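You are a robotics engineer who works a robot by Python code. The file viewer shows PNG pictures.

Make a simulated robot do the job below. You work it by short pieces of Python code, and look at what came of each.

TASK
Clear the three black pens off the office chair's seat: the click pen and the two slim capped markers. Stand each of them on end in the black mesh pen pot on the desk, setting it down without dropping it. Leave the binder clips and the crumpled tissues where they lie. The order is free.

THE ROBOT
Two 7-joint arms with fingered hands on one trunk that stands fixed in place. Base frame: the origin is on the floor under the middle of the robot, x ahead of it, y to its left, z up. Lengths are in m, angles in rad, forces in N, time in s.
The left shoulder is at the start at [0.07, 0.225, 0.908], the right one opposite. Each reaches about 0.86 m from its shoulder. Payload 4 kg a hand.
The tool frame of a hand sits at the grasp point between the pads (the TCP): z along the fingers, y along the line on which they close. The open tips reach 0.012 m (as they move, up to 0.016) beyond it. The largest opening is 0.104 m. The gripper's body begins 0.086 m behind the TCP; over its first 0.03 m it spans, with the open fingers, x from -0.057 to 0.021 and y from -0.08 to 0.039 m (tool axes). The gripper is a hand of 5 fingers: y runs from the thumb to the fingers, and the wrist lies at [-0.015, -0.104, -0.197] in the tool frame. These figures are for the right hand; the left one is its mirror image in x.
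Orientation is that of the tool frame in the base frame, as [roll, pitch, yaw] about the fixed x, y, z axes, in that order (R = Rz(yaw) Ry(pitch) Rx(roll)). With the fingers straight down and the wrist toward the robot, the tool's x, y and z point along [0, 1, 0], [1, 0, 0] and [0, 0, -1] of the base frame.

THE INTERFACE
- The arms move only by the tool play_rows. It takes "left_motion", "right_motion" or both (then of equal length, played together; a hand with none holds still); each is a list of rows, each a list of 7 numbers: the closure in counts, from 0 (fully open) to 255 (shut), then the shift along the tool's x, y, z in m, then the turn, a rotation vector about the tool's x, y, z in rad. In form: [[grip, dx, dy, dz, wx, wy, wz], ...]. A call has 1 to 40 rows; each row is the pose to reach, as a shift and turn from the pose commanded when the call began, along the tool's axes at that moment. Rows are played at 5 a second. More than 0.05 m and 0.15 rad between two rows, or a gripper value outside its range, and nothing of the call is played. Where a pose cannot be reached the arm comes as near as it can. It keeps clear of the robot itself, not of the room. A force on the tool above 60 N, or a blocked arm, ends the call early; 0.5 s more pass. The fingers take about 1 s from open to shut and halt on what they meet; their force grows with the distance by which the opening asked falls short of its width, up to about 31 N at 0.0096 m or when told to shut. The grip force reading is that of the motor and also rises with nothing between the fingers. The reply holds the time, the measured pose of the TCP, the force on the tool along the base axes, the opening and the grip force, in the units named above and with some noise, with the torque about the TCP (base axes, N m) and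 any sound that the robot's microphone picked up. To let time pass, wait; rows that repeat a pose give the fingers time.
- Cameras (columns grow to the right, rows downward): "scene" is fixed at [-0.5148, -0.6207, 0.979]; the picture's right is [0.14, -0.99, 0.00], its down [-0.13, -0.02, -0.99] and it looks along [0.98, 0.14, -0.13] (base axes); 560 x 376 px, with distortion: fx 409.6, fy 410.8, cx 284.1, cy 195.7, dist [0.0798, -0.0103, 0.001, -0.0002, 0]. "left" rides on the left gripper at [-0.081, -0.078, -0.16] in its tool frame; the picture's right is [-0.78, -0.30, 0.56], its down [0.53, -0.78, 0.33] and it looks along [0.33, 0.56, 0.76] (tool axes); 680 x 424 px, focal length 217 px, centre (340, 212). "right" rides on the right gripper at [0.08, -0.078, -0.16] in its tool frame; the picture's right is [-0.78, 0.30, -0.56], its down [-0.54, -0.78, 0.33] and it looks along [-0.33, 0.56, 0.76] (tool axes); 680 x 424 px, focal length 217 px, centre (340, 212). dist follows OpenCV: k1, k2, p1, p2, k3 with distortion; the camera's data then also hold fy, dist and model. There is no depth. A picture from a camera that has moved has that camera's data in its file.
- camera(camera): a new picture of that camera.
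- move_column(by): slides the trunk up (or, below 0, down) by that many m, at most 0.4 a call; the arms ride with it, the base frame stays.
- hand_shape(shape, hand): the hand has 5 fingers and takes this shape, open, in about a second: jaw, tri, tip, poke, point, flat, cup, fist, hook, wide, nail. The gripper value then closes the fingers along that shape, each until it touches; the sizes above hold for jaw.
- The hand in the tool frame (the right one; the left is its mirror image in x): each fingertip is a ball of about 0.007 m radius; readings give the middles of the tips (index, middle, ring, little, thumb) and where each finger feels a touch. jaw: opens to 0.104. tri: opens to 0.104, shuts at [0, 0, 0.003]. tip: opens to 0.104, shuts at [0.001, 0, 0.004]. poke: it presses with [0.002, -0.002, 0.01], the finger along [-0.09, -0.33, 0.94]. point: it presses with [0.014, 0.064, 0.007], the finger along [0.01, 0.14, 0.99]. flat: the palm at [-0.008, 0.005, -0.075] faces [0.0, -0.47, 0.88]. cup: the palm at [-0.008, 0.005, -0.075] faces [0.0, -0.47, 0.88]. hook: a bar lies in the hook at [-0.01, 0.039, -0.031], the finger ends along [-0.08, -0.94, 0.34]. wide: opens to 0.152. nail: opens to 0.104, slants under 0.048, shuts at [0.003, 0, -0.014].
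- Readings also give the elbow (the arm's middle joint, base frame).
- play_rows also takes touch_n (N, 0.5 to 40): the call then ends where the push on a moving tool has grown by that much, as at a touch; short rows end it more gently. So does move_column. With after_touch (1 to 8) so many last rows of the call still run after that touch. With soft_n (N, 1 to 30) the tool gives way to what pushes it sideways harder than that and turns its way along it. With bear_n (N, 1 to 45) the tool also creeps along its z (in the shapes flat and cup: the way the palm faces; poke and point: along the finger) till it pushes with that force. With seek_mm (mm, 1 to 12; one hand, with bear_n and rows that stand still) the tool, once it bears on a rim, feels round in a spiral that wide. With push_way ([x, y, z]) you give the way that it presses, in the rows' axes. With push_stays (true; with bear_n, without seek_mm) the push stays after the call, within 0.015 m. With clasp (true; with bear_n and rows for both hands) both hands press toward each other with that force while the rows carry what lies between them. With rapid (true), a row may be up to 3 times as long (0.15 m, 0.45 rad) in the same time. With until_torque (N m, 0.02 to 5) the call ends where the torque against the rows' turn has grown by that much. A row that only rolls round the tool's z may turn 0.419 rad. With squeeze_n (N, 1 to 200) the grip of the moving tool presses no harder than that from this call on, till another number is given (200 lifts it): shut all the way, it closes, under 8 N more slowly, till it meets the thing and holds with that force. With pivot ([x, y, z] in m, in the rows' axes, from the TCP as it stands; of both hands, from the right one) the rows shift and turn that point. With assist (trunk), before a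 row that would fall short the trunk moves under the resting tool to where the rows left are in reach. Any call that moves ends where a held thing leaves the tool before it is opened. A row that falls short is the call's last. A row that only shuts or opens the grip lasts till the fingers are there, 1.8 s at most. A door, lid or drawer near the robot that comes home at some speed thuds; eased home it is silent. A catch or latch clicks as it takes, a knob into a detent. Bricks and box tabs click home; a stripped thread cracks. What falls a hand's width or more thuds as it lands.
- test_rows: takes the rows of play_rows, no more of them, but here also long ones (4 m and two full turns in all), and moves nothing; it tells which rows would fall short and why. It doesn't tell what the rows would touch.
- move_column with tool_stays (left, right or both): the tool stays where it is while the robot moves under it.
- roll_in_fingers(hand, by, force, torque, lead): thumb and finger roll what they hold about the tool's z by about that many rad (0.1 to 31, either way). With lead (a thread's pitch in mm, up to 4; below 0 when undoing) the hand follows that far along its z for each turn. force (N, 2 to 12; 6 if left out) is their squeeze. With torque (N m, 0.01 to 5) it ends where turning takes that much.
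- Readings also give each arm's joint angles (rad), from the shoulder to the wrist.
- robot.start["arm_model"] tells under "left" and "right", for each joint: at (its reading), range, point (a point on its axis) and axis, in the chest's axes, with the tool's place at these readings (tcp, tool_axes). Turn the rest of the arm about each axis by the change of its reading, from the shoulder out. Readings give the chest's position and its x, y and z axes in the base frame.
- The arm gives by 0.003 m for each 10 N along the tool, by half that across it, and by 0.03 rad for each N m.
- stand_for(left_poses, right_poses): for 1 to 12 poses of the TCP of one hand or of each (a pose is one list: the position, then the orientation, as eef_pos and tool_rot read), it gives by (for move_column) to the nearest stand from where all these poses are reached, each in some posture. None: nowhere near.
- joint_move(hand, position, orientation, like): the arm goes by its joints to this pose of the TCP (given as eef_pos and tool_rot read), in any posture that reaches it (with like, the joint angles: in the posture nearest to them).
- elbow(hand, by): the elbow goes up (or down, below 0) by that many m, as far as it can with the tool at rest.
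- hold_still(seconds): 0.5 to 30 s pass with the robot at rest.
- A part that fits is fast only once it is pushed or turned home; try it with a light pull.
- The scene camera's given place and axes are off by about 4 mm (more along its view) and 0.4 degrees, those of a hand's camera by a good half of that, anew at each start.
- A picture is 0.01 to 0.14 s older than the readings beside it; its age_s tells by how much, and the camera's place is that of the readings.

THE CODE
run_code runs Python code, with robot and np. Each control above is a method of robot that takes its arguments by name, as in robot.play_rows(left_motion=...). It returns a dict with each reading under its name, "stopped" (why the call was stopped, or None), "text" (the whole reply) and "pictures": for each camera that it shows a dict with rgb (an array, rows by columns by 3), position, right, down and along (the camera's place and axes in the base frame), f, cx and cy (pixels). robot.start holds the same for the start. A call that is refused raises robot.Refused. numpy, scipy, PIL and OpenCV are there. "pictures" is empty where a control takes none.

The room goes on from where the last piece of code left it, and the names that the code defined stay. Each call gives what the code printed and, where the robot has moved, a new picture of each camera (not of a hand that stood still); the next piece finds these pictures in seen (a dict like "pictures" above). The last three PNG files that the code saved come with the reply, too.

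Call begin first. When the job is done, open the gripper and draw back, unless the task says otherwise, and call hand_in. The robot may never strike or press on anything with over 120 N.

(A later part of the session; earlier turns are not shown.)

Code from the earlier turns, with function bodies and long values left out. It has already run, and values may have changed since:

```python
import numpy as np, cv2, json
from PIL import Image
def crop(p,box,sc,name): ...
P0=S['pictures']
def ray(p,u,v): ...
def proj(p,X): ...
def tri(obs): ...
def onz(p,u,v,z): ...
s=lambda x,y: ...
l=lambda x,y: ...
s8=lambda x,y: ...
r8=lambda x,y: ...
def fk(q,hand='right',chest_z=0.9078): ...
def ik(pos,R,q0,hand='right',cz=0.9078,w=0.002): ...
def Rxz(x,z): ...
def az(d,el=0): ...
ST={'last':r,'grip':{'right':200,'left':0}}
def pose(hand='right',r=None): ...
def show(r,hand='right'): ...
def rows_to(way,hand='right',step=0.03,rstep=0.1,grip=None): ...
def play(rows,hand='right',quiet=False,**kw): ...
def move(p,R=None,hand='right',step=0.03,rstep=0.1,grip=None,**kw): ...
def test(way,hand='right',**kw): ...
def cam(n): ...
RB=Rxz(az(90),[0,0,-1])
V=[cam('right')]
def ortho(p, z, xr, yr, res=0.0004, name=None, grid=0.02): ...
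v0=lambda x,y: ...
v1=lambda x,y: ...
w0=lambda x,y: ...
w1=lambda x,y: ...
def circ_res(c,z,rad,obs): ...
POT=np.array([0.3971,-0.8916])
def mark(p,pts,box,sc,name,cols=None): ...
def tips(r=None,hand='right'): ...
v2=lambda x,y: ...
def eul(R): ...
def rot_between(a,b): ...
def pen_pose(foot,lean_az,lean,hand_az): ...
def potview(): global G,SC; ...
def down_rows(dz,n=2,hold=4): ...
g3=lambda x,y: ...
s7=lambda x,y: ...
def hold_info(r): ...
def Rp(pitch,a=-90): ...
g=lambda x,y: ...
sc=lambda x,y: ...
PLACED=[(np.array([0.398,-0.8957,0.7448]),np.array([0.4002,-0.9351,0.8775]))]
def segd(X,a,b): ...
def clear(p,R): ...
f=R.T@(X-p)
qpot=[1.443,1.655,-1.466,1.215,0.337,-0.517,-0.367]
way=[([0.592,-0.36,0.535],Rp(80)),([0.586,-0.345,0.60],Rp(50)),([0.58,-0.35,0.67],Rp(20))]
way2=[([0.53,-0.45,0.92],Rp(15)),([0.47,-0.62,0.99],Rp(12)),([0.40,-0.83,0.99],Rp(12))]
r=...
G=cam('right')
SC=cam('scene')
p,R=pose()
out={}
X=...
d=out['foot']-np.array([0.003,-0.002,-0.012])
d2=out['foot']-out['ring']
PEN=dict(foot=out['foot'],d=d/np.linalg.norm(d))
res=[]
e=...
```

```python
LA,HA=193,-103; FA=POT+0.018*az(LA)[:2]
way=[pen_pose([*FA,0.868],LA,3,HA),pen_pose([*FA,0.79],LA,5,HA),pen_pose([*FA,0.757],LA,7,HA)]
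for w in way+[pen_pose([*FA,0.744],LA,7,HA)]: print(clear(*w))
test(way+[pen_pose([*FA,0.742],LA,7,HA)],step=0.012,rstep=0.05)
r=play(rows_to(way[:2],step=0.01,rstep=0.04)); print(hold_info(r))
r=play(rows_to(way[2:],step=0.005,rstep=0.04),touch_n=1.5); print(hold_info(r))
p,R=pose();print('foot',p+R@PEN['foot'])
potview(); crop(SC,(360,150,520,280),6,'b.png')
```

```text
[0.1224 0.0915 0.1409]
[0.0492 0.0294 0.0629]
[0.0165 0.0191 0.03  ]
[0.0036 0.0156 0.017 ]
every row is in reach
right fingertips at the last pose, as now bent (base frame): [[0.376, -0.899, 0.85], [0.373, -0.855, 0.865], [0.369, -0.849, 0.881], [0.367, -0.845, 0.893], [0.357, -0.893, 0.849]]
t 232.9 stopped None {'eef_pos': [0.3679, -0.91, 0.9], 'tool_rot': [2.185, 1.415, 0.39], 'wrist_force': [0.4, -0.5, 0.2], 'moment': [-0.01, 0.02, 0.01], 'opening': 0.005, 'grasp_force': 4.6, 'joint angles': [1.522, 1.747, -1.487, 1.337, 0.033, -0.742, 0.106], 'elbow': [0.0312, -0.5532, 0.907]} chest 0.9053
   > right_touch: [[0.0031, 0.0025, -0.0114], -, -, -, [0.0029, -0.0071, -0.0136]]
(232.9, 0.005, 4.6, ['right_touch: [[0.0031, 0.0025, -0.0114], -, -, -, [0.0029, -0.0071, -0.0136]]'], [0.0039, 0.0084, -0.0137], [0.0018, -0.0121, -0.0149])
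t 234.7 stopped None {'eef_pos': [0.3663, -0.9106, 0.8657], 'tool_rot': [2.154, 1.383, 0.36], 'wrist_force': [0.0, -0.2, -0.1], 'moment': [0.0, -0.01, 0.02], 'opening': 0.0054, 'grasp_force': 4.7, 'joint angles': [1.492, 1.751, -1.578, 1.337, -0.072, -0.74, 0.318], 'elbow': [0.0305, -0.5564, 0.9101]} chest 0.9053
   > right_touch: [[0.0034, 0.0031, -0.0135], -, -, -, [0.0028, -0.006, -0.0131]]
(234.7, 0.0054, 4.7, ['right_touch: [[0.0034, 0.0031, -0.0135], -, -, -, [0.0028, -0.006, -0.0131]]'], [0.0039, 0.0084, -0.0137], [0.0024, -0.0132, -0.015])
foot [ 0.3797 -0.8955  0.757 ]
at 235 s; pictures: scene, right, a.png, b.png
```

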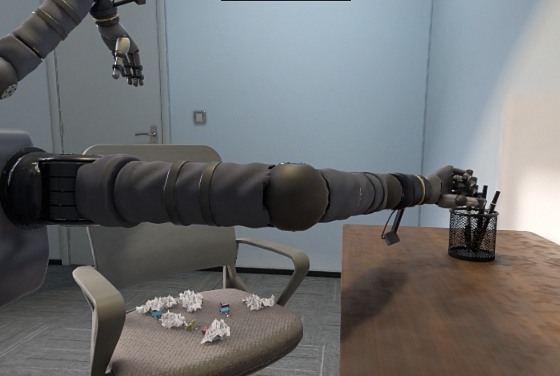

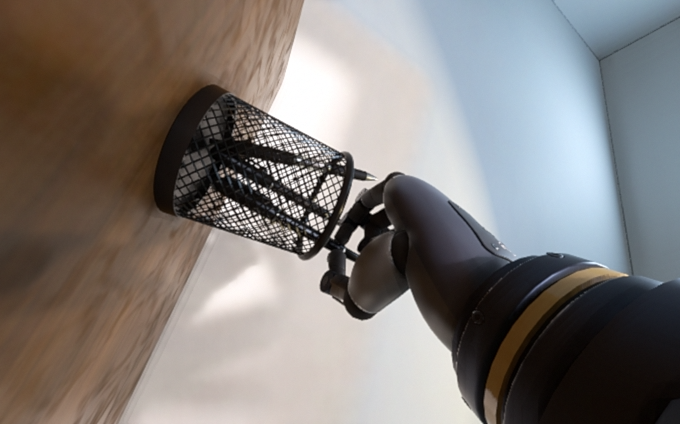

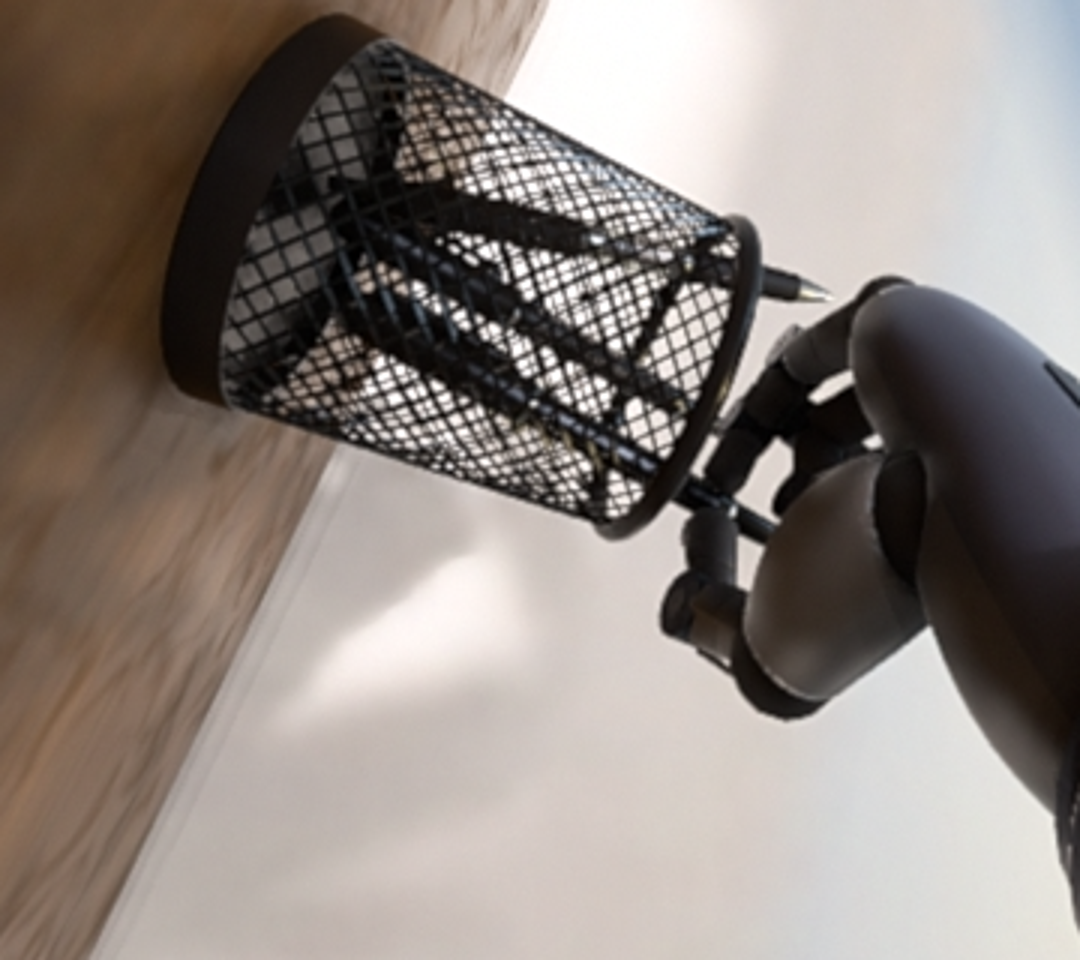

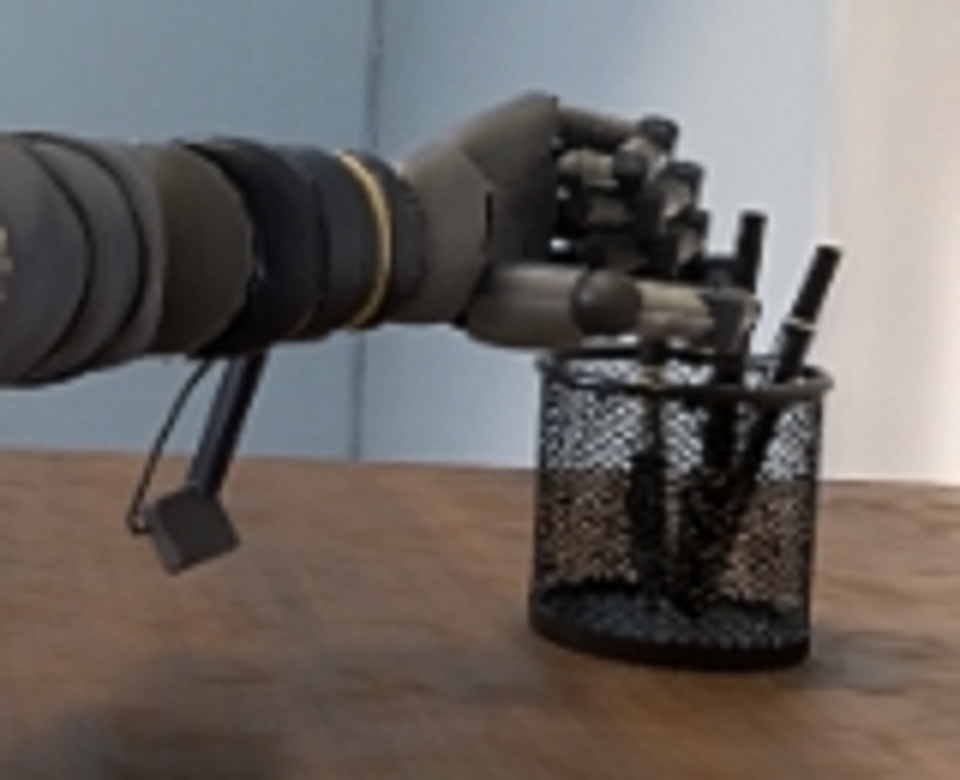

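```python
r=play(rows_to([pen_pose([*FA,0.740],LA,7,HA)],step=0.001),touch_n=0.9)
r=robot.hold_still(seconds=1.2); ST['last']=r; show(r)
p,R=pose();print('foot',p+R@PEN['foot'],clear(p,R))
potview(); crop(SC,(360,150,520,280),6,'b.png')
```

```text
t 238.2 stopped stopped in row 15 (right hand): the force on the tool changed by as much as was asked; the commanded pose now lies on the row's line, as far along as the tool got {'eef_pos': [0.3669, -0.9118, 0.854], 'tool_rot': [2.157, 1.376, 0.361], 'wrist_force': [-0.1, -0.5, 0.3], 'moment': [0.0, -0.01, -0.02], 'opening': 0.0058, 'grasp_force': 5.5, 'joint angles': [1.48, 1.745, -1.606, 1.33, -0.103, -0.742, 0.382], 'elbow': [0.0376, -0.5526, 0.9077]} chest 0.9053
   > right_touch: [[0.0026, 0.0038, -0.0134], -, -, -, [0.0035, -0.0069, -0.0131]]
   > stopped in row 15 (right hand): the force on the tool changed by as much as was asked; the commanded pose now lies on the row's line, as far along as the tool got
t 239.4 stopped None {'eef_pos': [0.367, -0.9118, 0.8543], 'tool_rot': [2.152, 1.375, 0.356], 'wrist_force': [0.3, -0.4, 0.1], 'mean force': [0.25, -0.24, -0.07], 'moment': [0.05, -0.04, 0.02], 'opening': 0.0048, 'grasp_force': 4.8, 'joint angles': [1.48, 1.747, -1.606, 1.332, -0.103, -0.744, 0.382], 'elbow': [0.0315, -0.5512, 0.9065]} chest 0.9053
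   > right_touch: [[0.0025, 0.003, -0.0126], -, -, -, [0.0021, -0.007, -0.0122]]
foot [ 0.3812 -0.8964  0.7457] [0.0051 0.0147 0.0188]
at 239 s; pictures: scene, right, a.png, b.png
```

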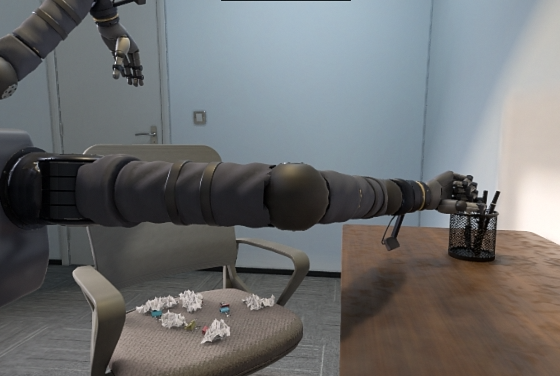

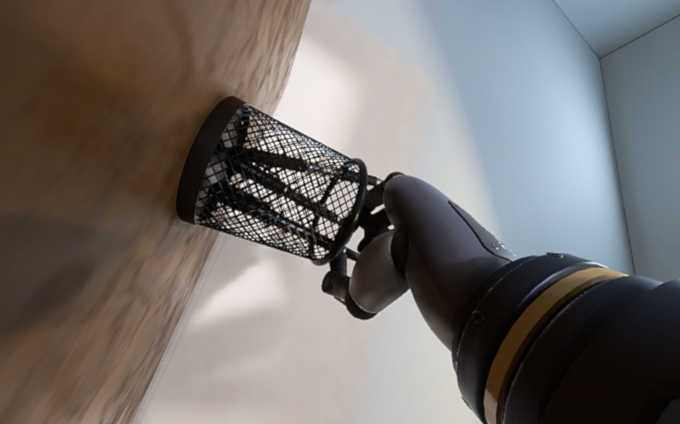

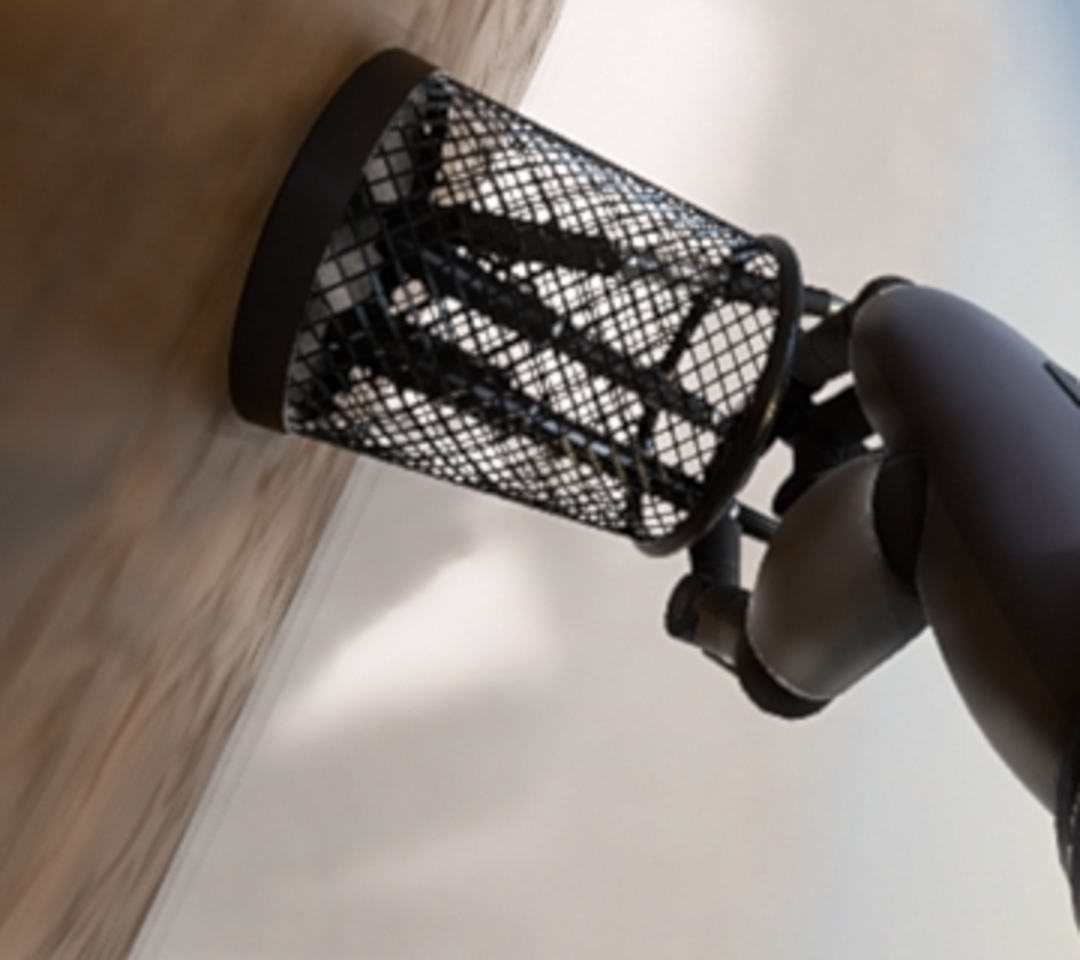

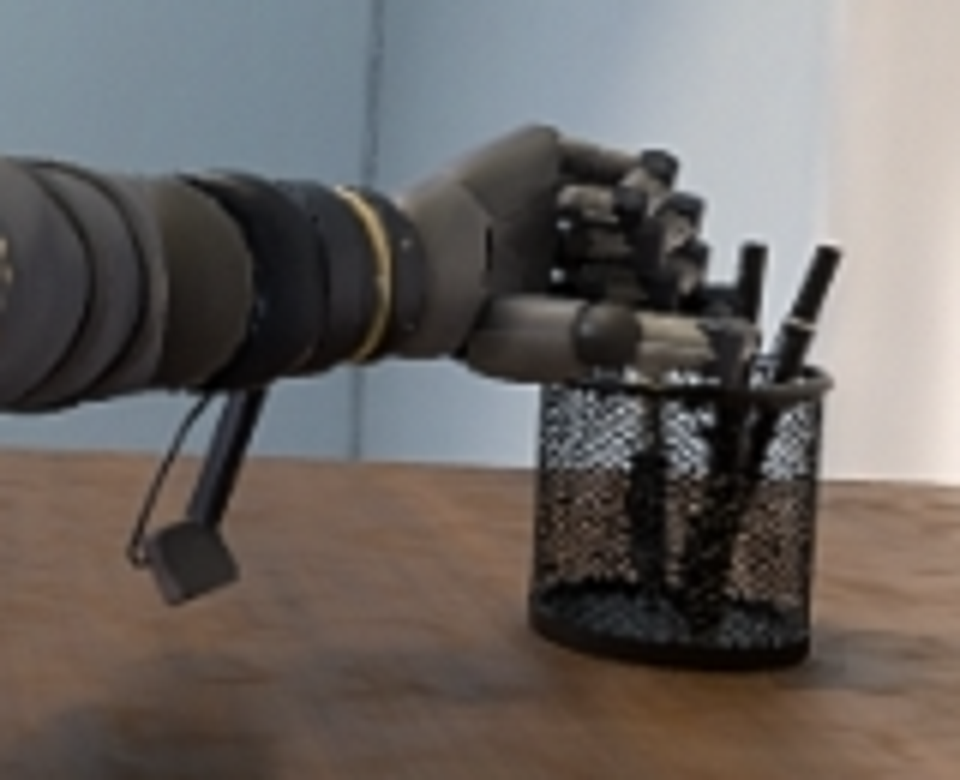

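```python
for i in range(5):
    r=play(down_rows(0.001,n=1,hold=6),quiet=True)
    p,R=pose();print('foot',p+R@PEN['foot'],r['right_mean force'],hold_info(r)[1:4])
    if r['right_mean force'][2]>0.5: break
potview(); crop(SC,(360,150,520,280),6,'b.png')
```

```text
foot [ 0.3809 -0.8963  0.745 ] [0.2, 0.14, 0.78] (0.0048, 5.1, ['right_touch: [[0.0016, 0.0029, -0.0118], -, -, -, [0.0018, -0.0078, -0.0129]]'])
at 241 s; pictures: scene, a.png, b.png
```

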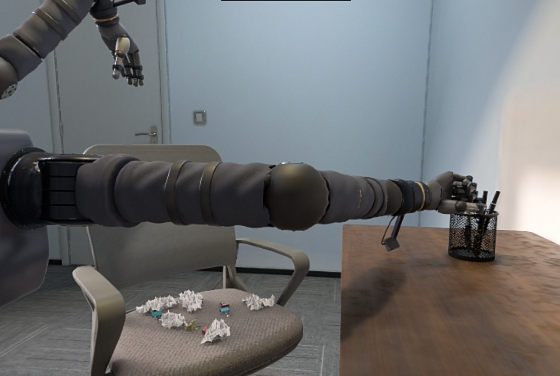

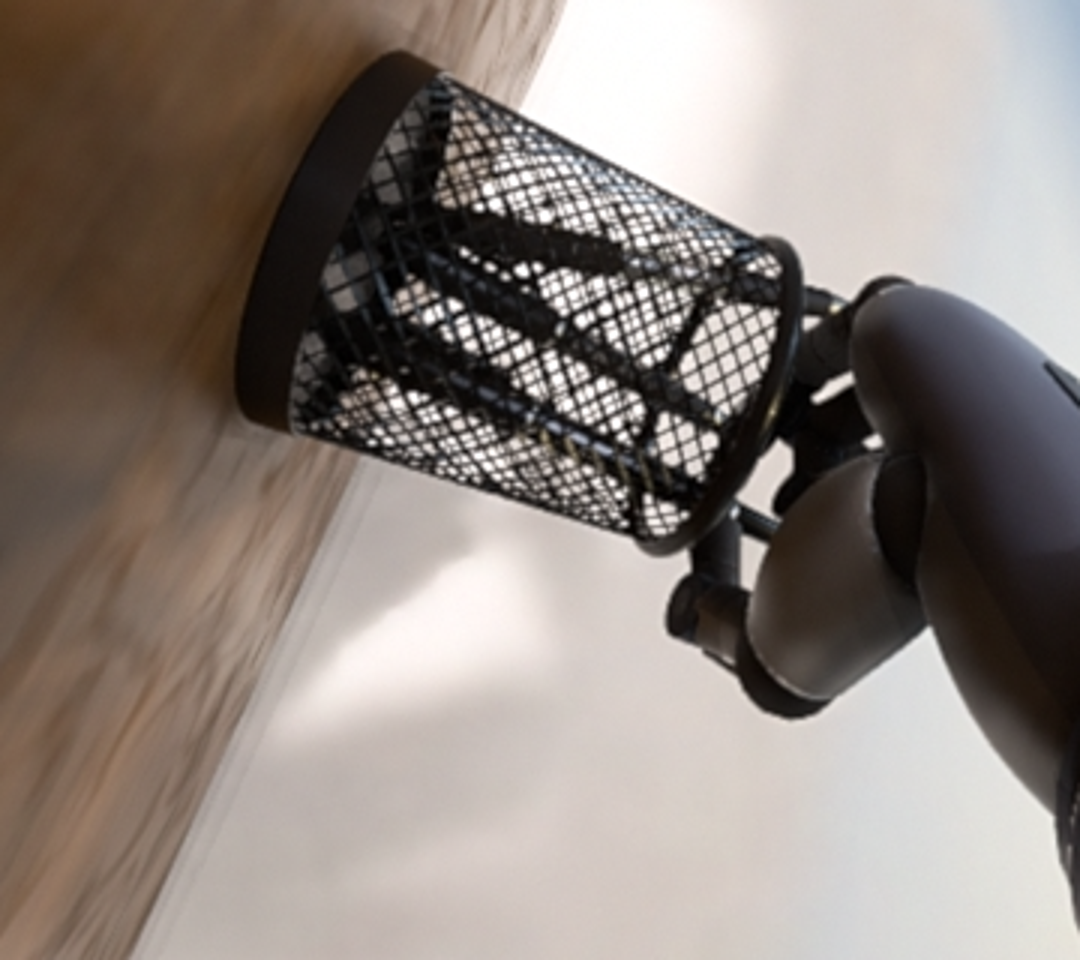

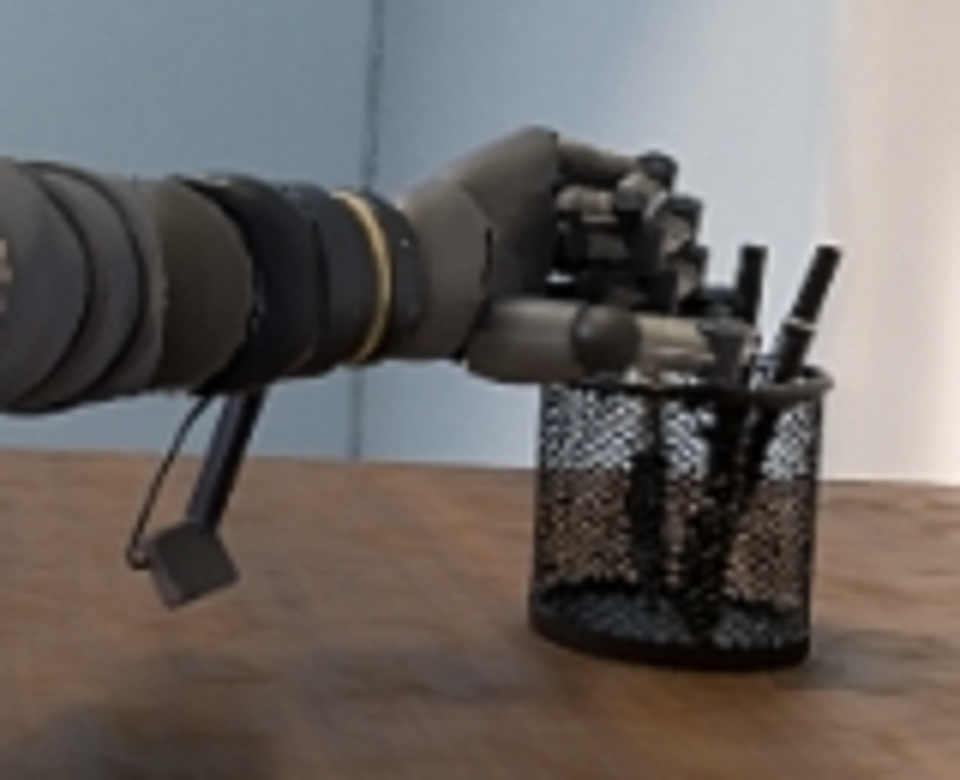

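```python
r=play([[g_,0,0,0,0,0,0] for g_ in (238,230,222,214,206,200,200)])
potview(); crop(SC,(390,150,530,280),7,'c.png')
p,R=pose()
way=[(p-0.01*R[:,2]+[0,0,0.008],R),(p-0.025*R[:,2]+[0,0,0.025],R),(p-0.04*R[:,2]+[0,0,0.11],R)]
print([clear(*w) for w in way])
r=play(rows_to(way,step=0.007))
potview()
```

```text
t 243.1 stopped None {'eef_pos': [0.3658, -0.9121, 0.8535], 'tool_rot': [2.152, 1.375, 0.356], 'wrist_force': [0.6, -0.9, 0.2], 'mean force': [-0.01, -0.11, 0.16], 'moment': [-0.01, 0.02, 0.03], 'opening': 0.0205, 'grasp_force': 0.0, 'joint angles': [1.48, 1.747, -1.607, 1.332, -0.105, -0.744, 0.386], 'elbow': [0.0308, -0.5562, 0.909]} chest 0.9053
[array([0.0133, 0.0234, 0.027 ]), array([0.032 , 0.03  , 0.0456]), array([0.1178, 0.0919, 0.1322])]
t 247.3 stopped None {'eef_pos': [0.3764, -0.8717, 0.9664], 'tool_rot': [2.157, 1.376, 0.361], 'wrist_force': [0.0, 0.6, 0.2], 'moment': [0.03, -0.01, 0.03], 'opening': 0.0205, 'grasp_force': 0.1, 'joint angles': [1.525, 1.749, -1.286, 1.466, 0.166, -0.887, -0.105], 'elbow': [0.0296, -0.5538, 0.9104]} chest 0.9053
at 247 s; pictures: scene, right, c.png, b.png, a.png
```

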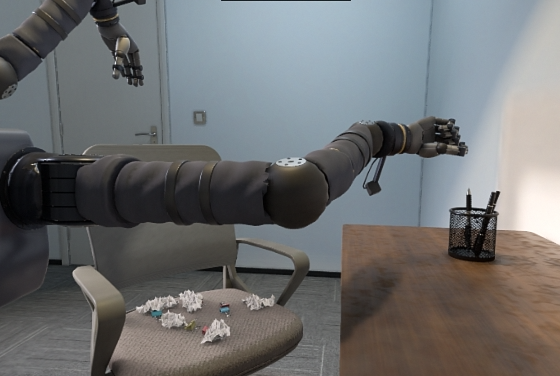

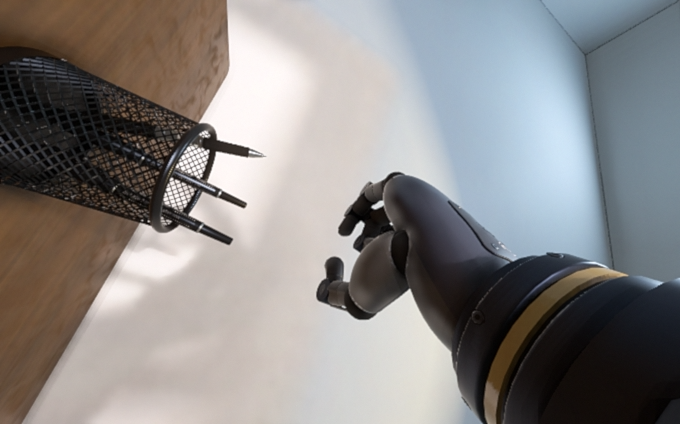

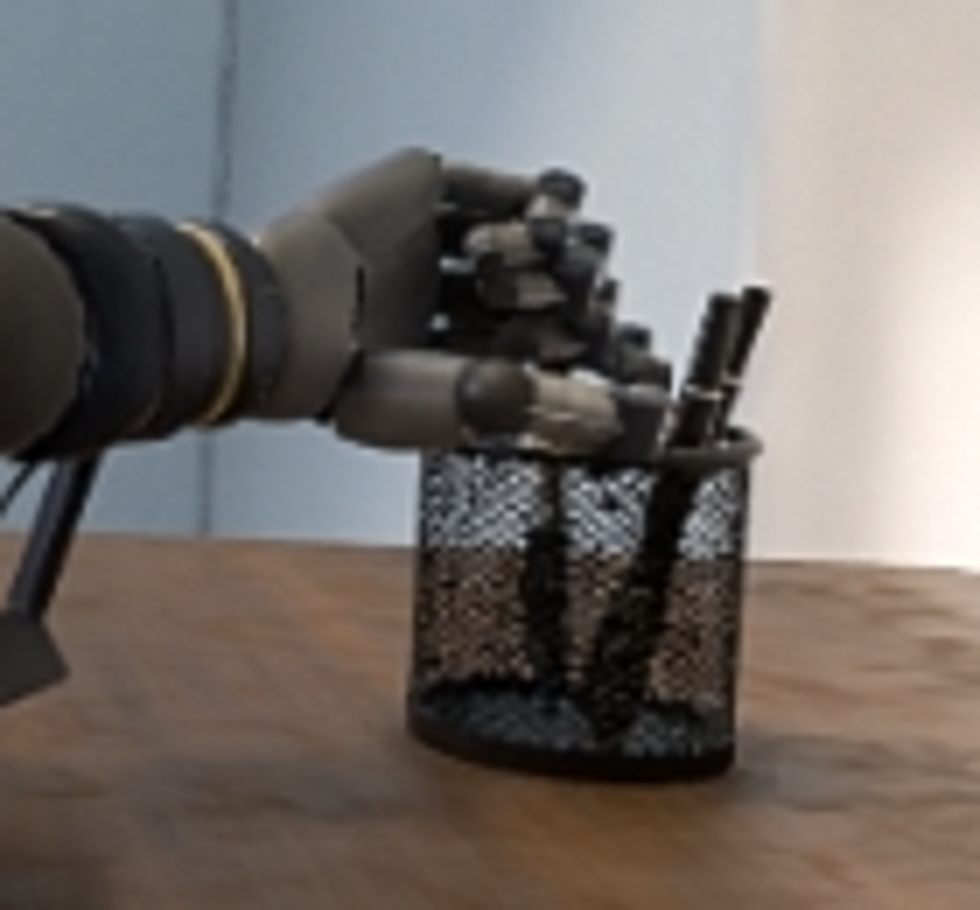

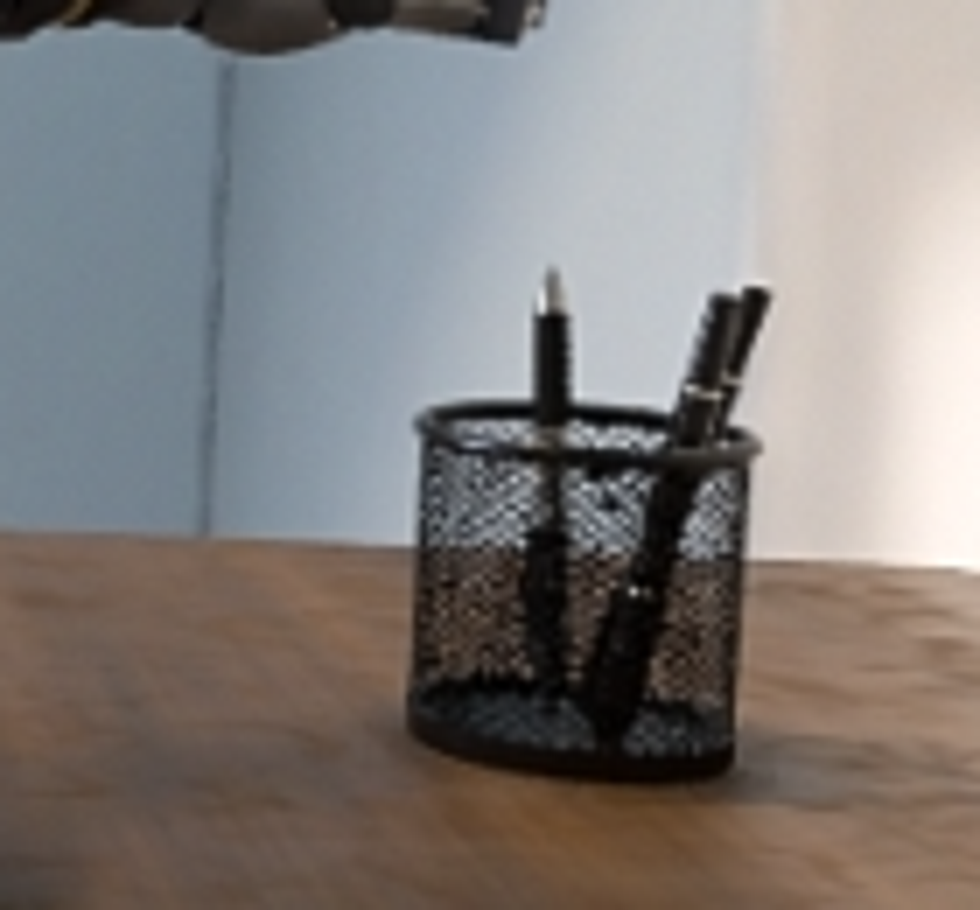

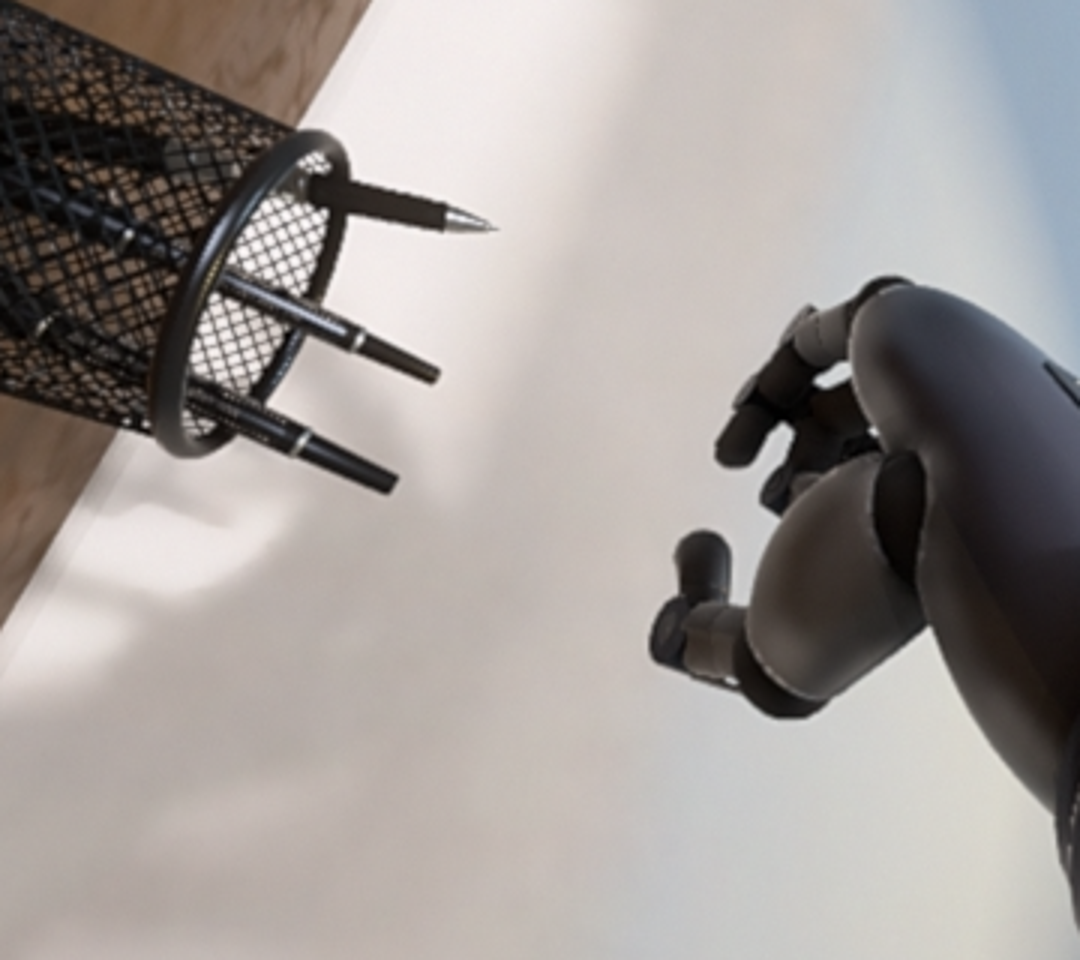

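```python
way=[([0.43,-0.65,1.02],Rp(45)),([0.46,-0.45,0.93],Rp(75)),([0.4513,-0.3788,0.8509],RB)]
r=play(rows_to(way,step=0.03,rstep=0.09))
r=robot.hand_shape(shape='jaw',hand='right'); ST['last']=r; ST['grip']['right']=0
r=robot.hold_still(seconds=4); ST['last']=r; show(r)
G=cam('right');SC=cam('scene');L=cam('left')
a=ortho(V[0],0.472,(0.40,0.80),(-0.44,-0.02),res=0.0007,grid=0.05);b=ortho(G,0.472,(0.40,0.80),(-0.44,-0.02),res=0.0007,grid=0.05)
Image.fromarray(np.hstack([a,b])).save('a.png')
def cr(p,box,s): 
    im=Image.fromarray(p['rgb']).crop(box); return np.array(im.resize((im.width*s,im.height*s),Image.BICUBIC))
Image.fromarray(np.vstack([cr(P0['scene'],(110,275,310,355),5),cr(SC,(110,275,310,355),5)])).save('b.png')
Image.fromarray(np.hstack([cr(P0['scene'],(435,175,515,275),7),cr(SC,(435,175,515,275),7)])).save('c.png')
```

```text
t 252.0 stopped None {'eef_pos': [0.4513, -0.3792, 0.8508], 'tool_rot': [3.142, -0.002, 1.564], 'wrist_force': [0.7, 0.6, 0.5], 'moment': [0.01, 0.02, -0.01], 'opening': 0.0202, 'grasp_force': 0.1, 'joint angles': [1.445, 1.484, -0.935, 2.101, 1.447, -1.487, 0.611], 'elbow': [0.1141, -0.5521, 0.9098]} chest 0.9052
t 256.9 stopped None {'eef_pos': [0.4514, -0.3794, 0.8508], 'tool_rot': [3.142, -0.002, 1.564], 'wrist_force': [-0.3, -1.4, 0.6], 'mean force': [-0.11, -0.09, 0.09], 'moment': [-0.02, 0.0, 0.04], 'opening': 0.0986, 'grasp_force': 0.1, 'joint angles': [1.445, 1.484, -0.935, 2.1, 1.447, -1.485, 0.609], 'elbow': [0.1141, -0.5521, 0.9098]} chest 0.9051
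at 257 s; pictures: scene, right, a.png, b.png, c.png
```

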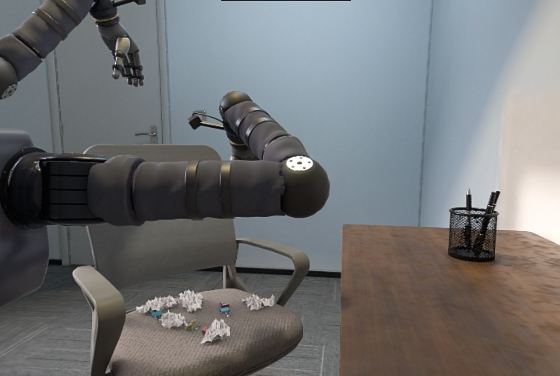

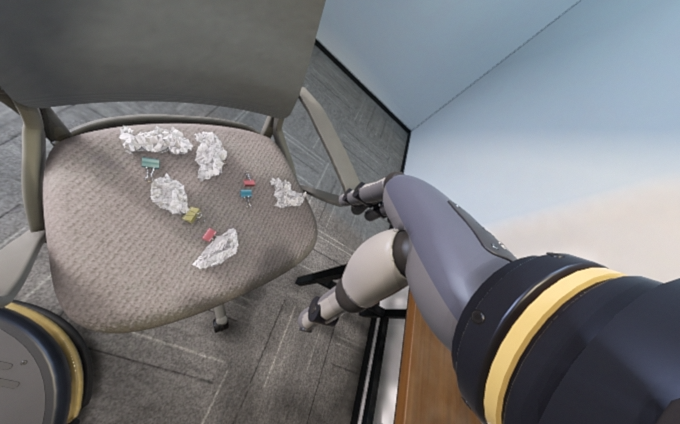

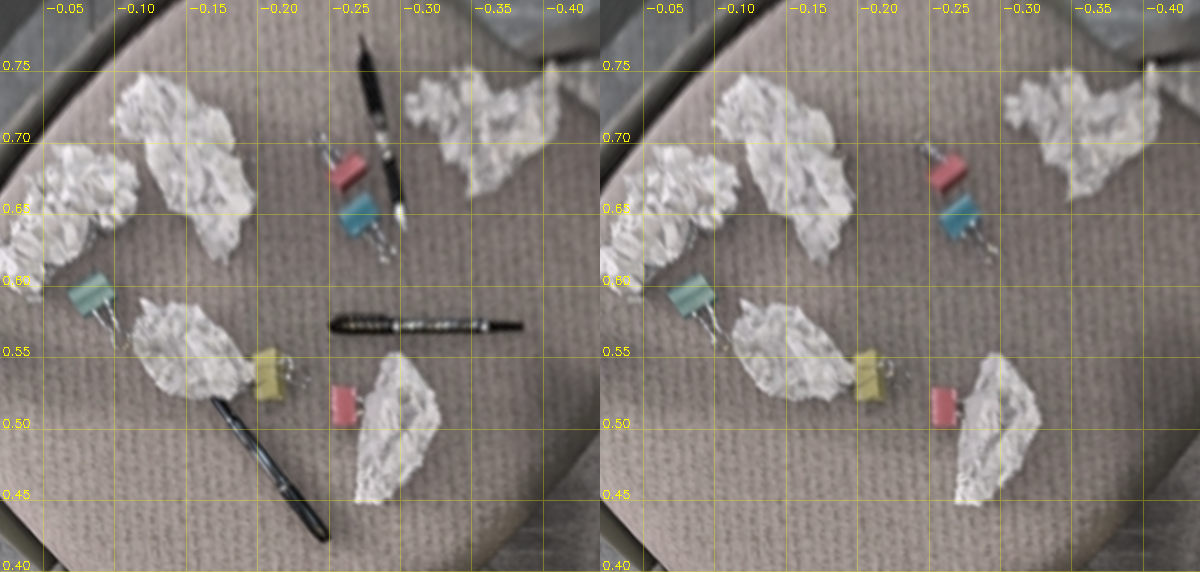

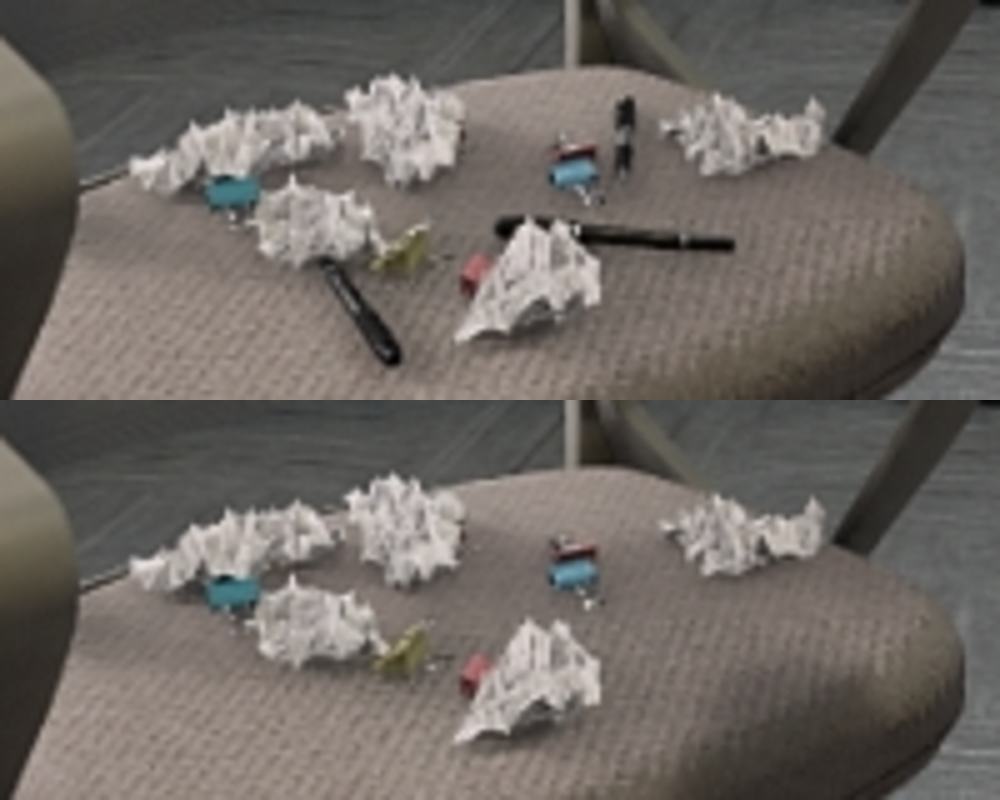

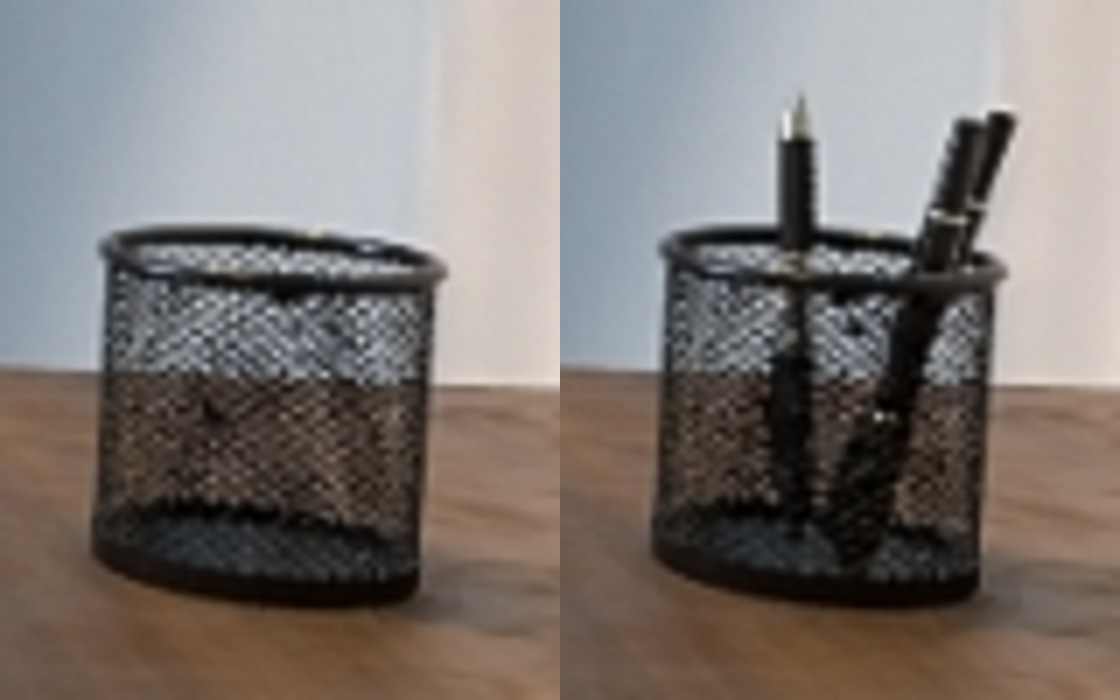

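Request:
hand_in()

```text
Handed in.
```

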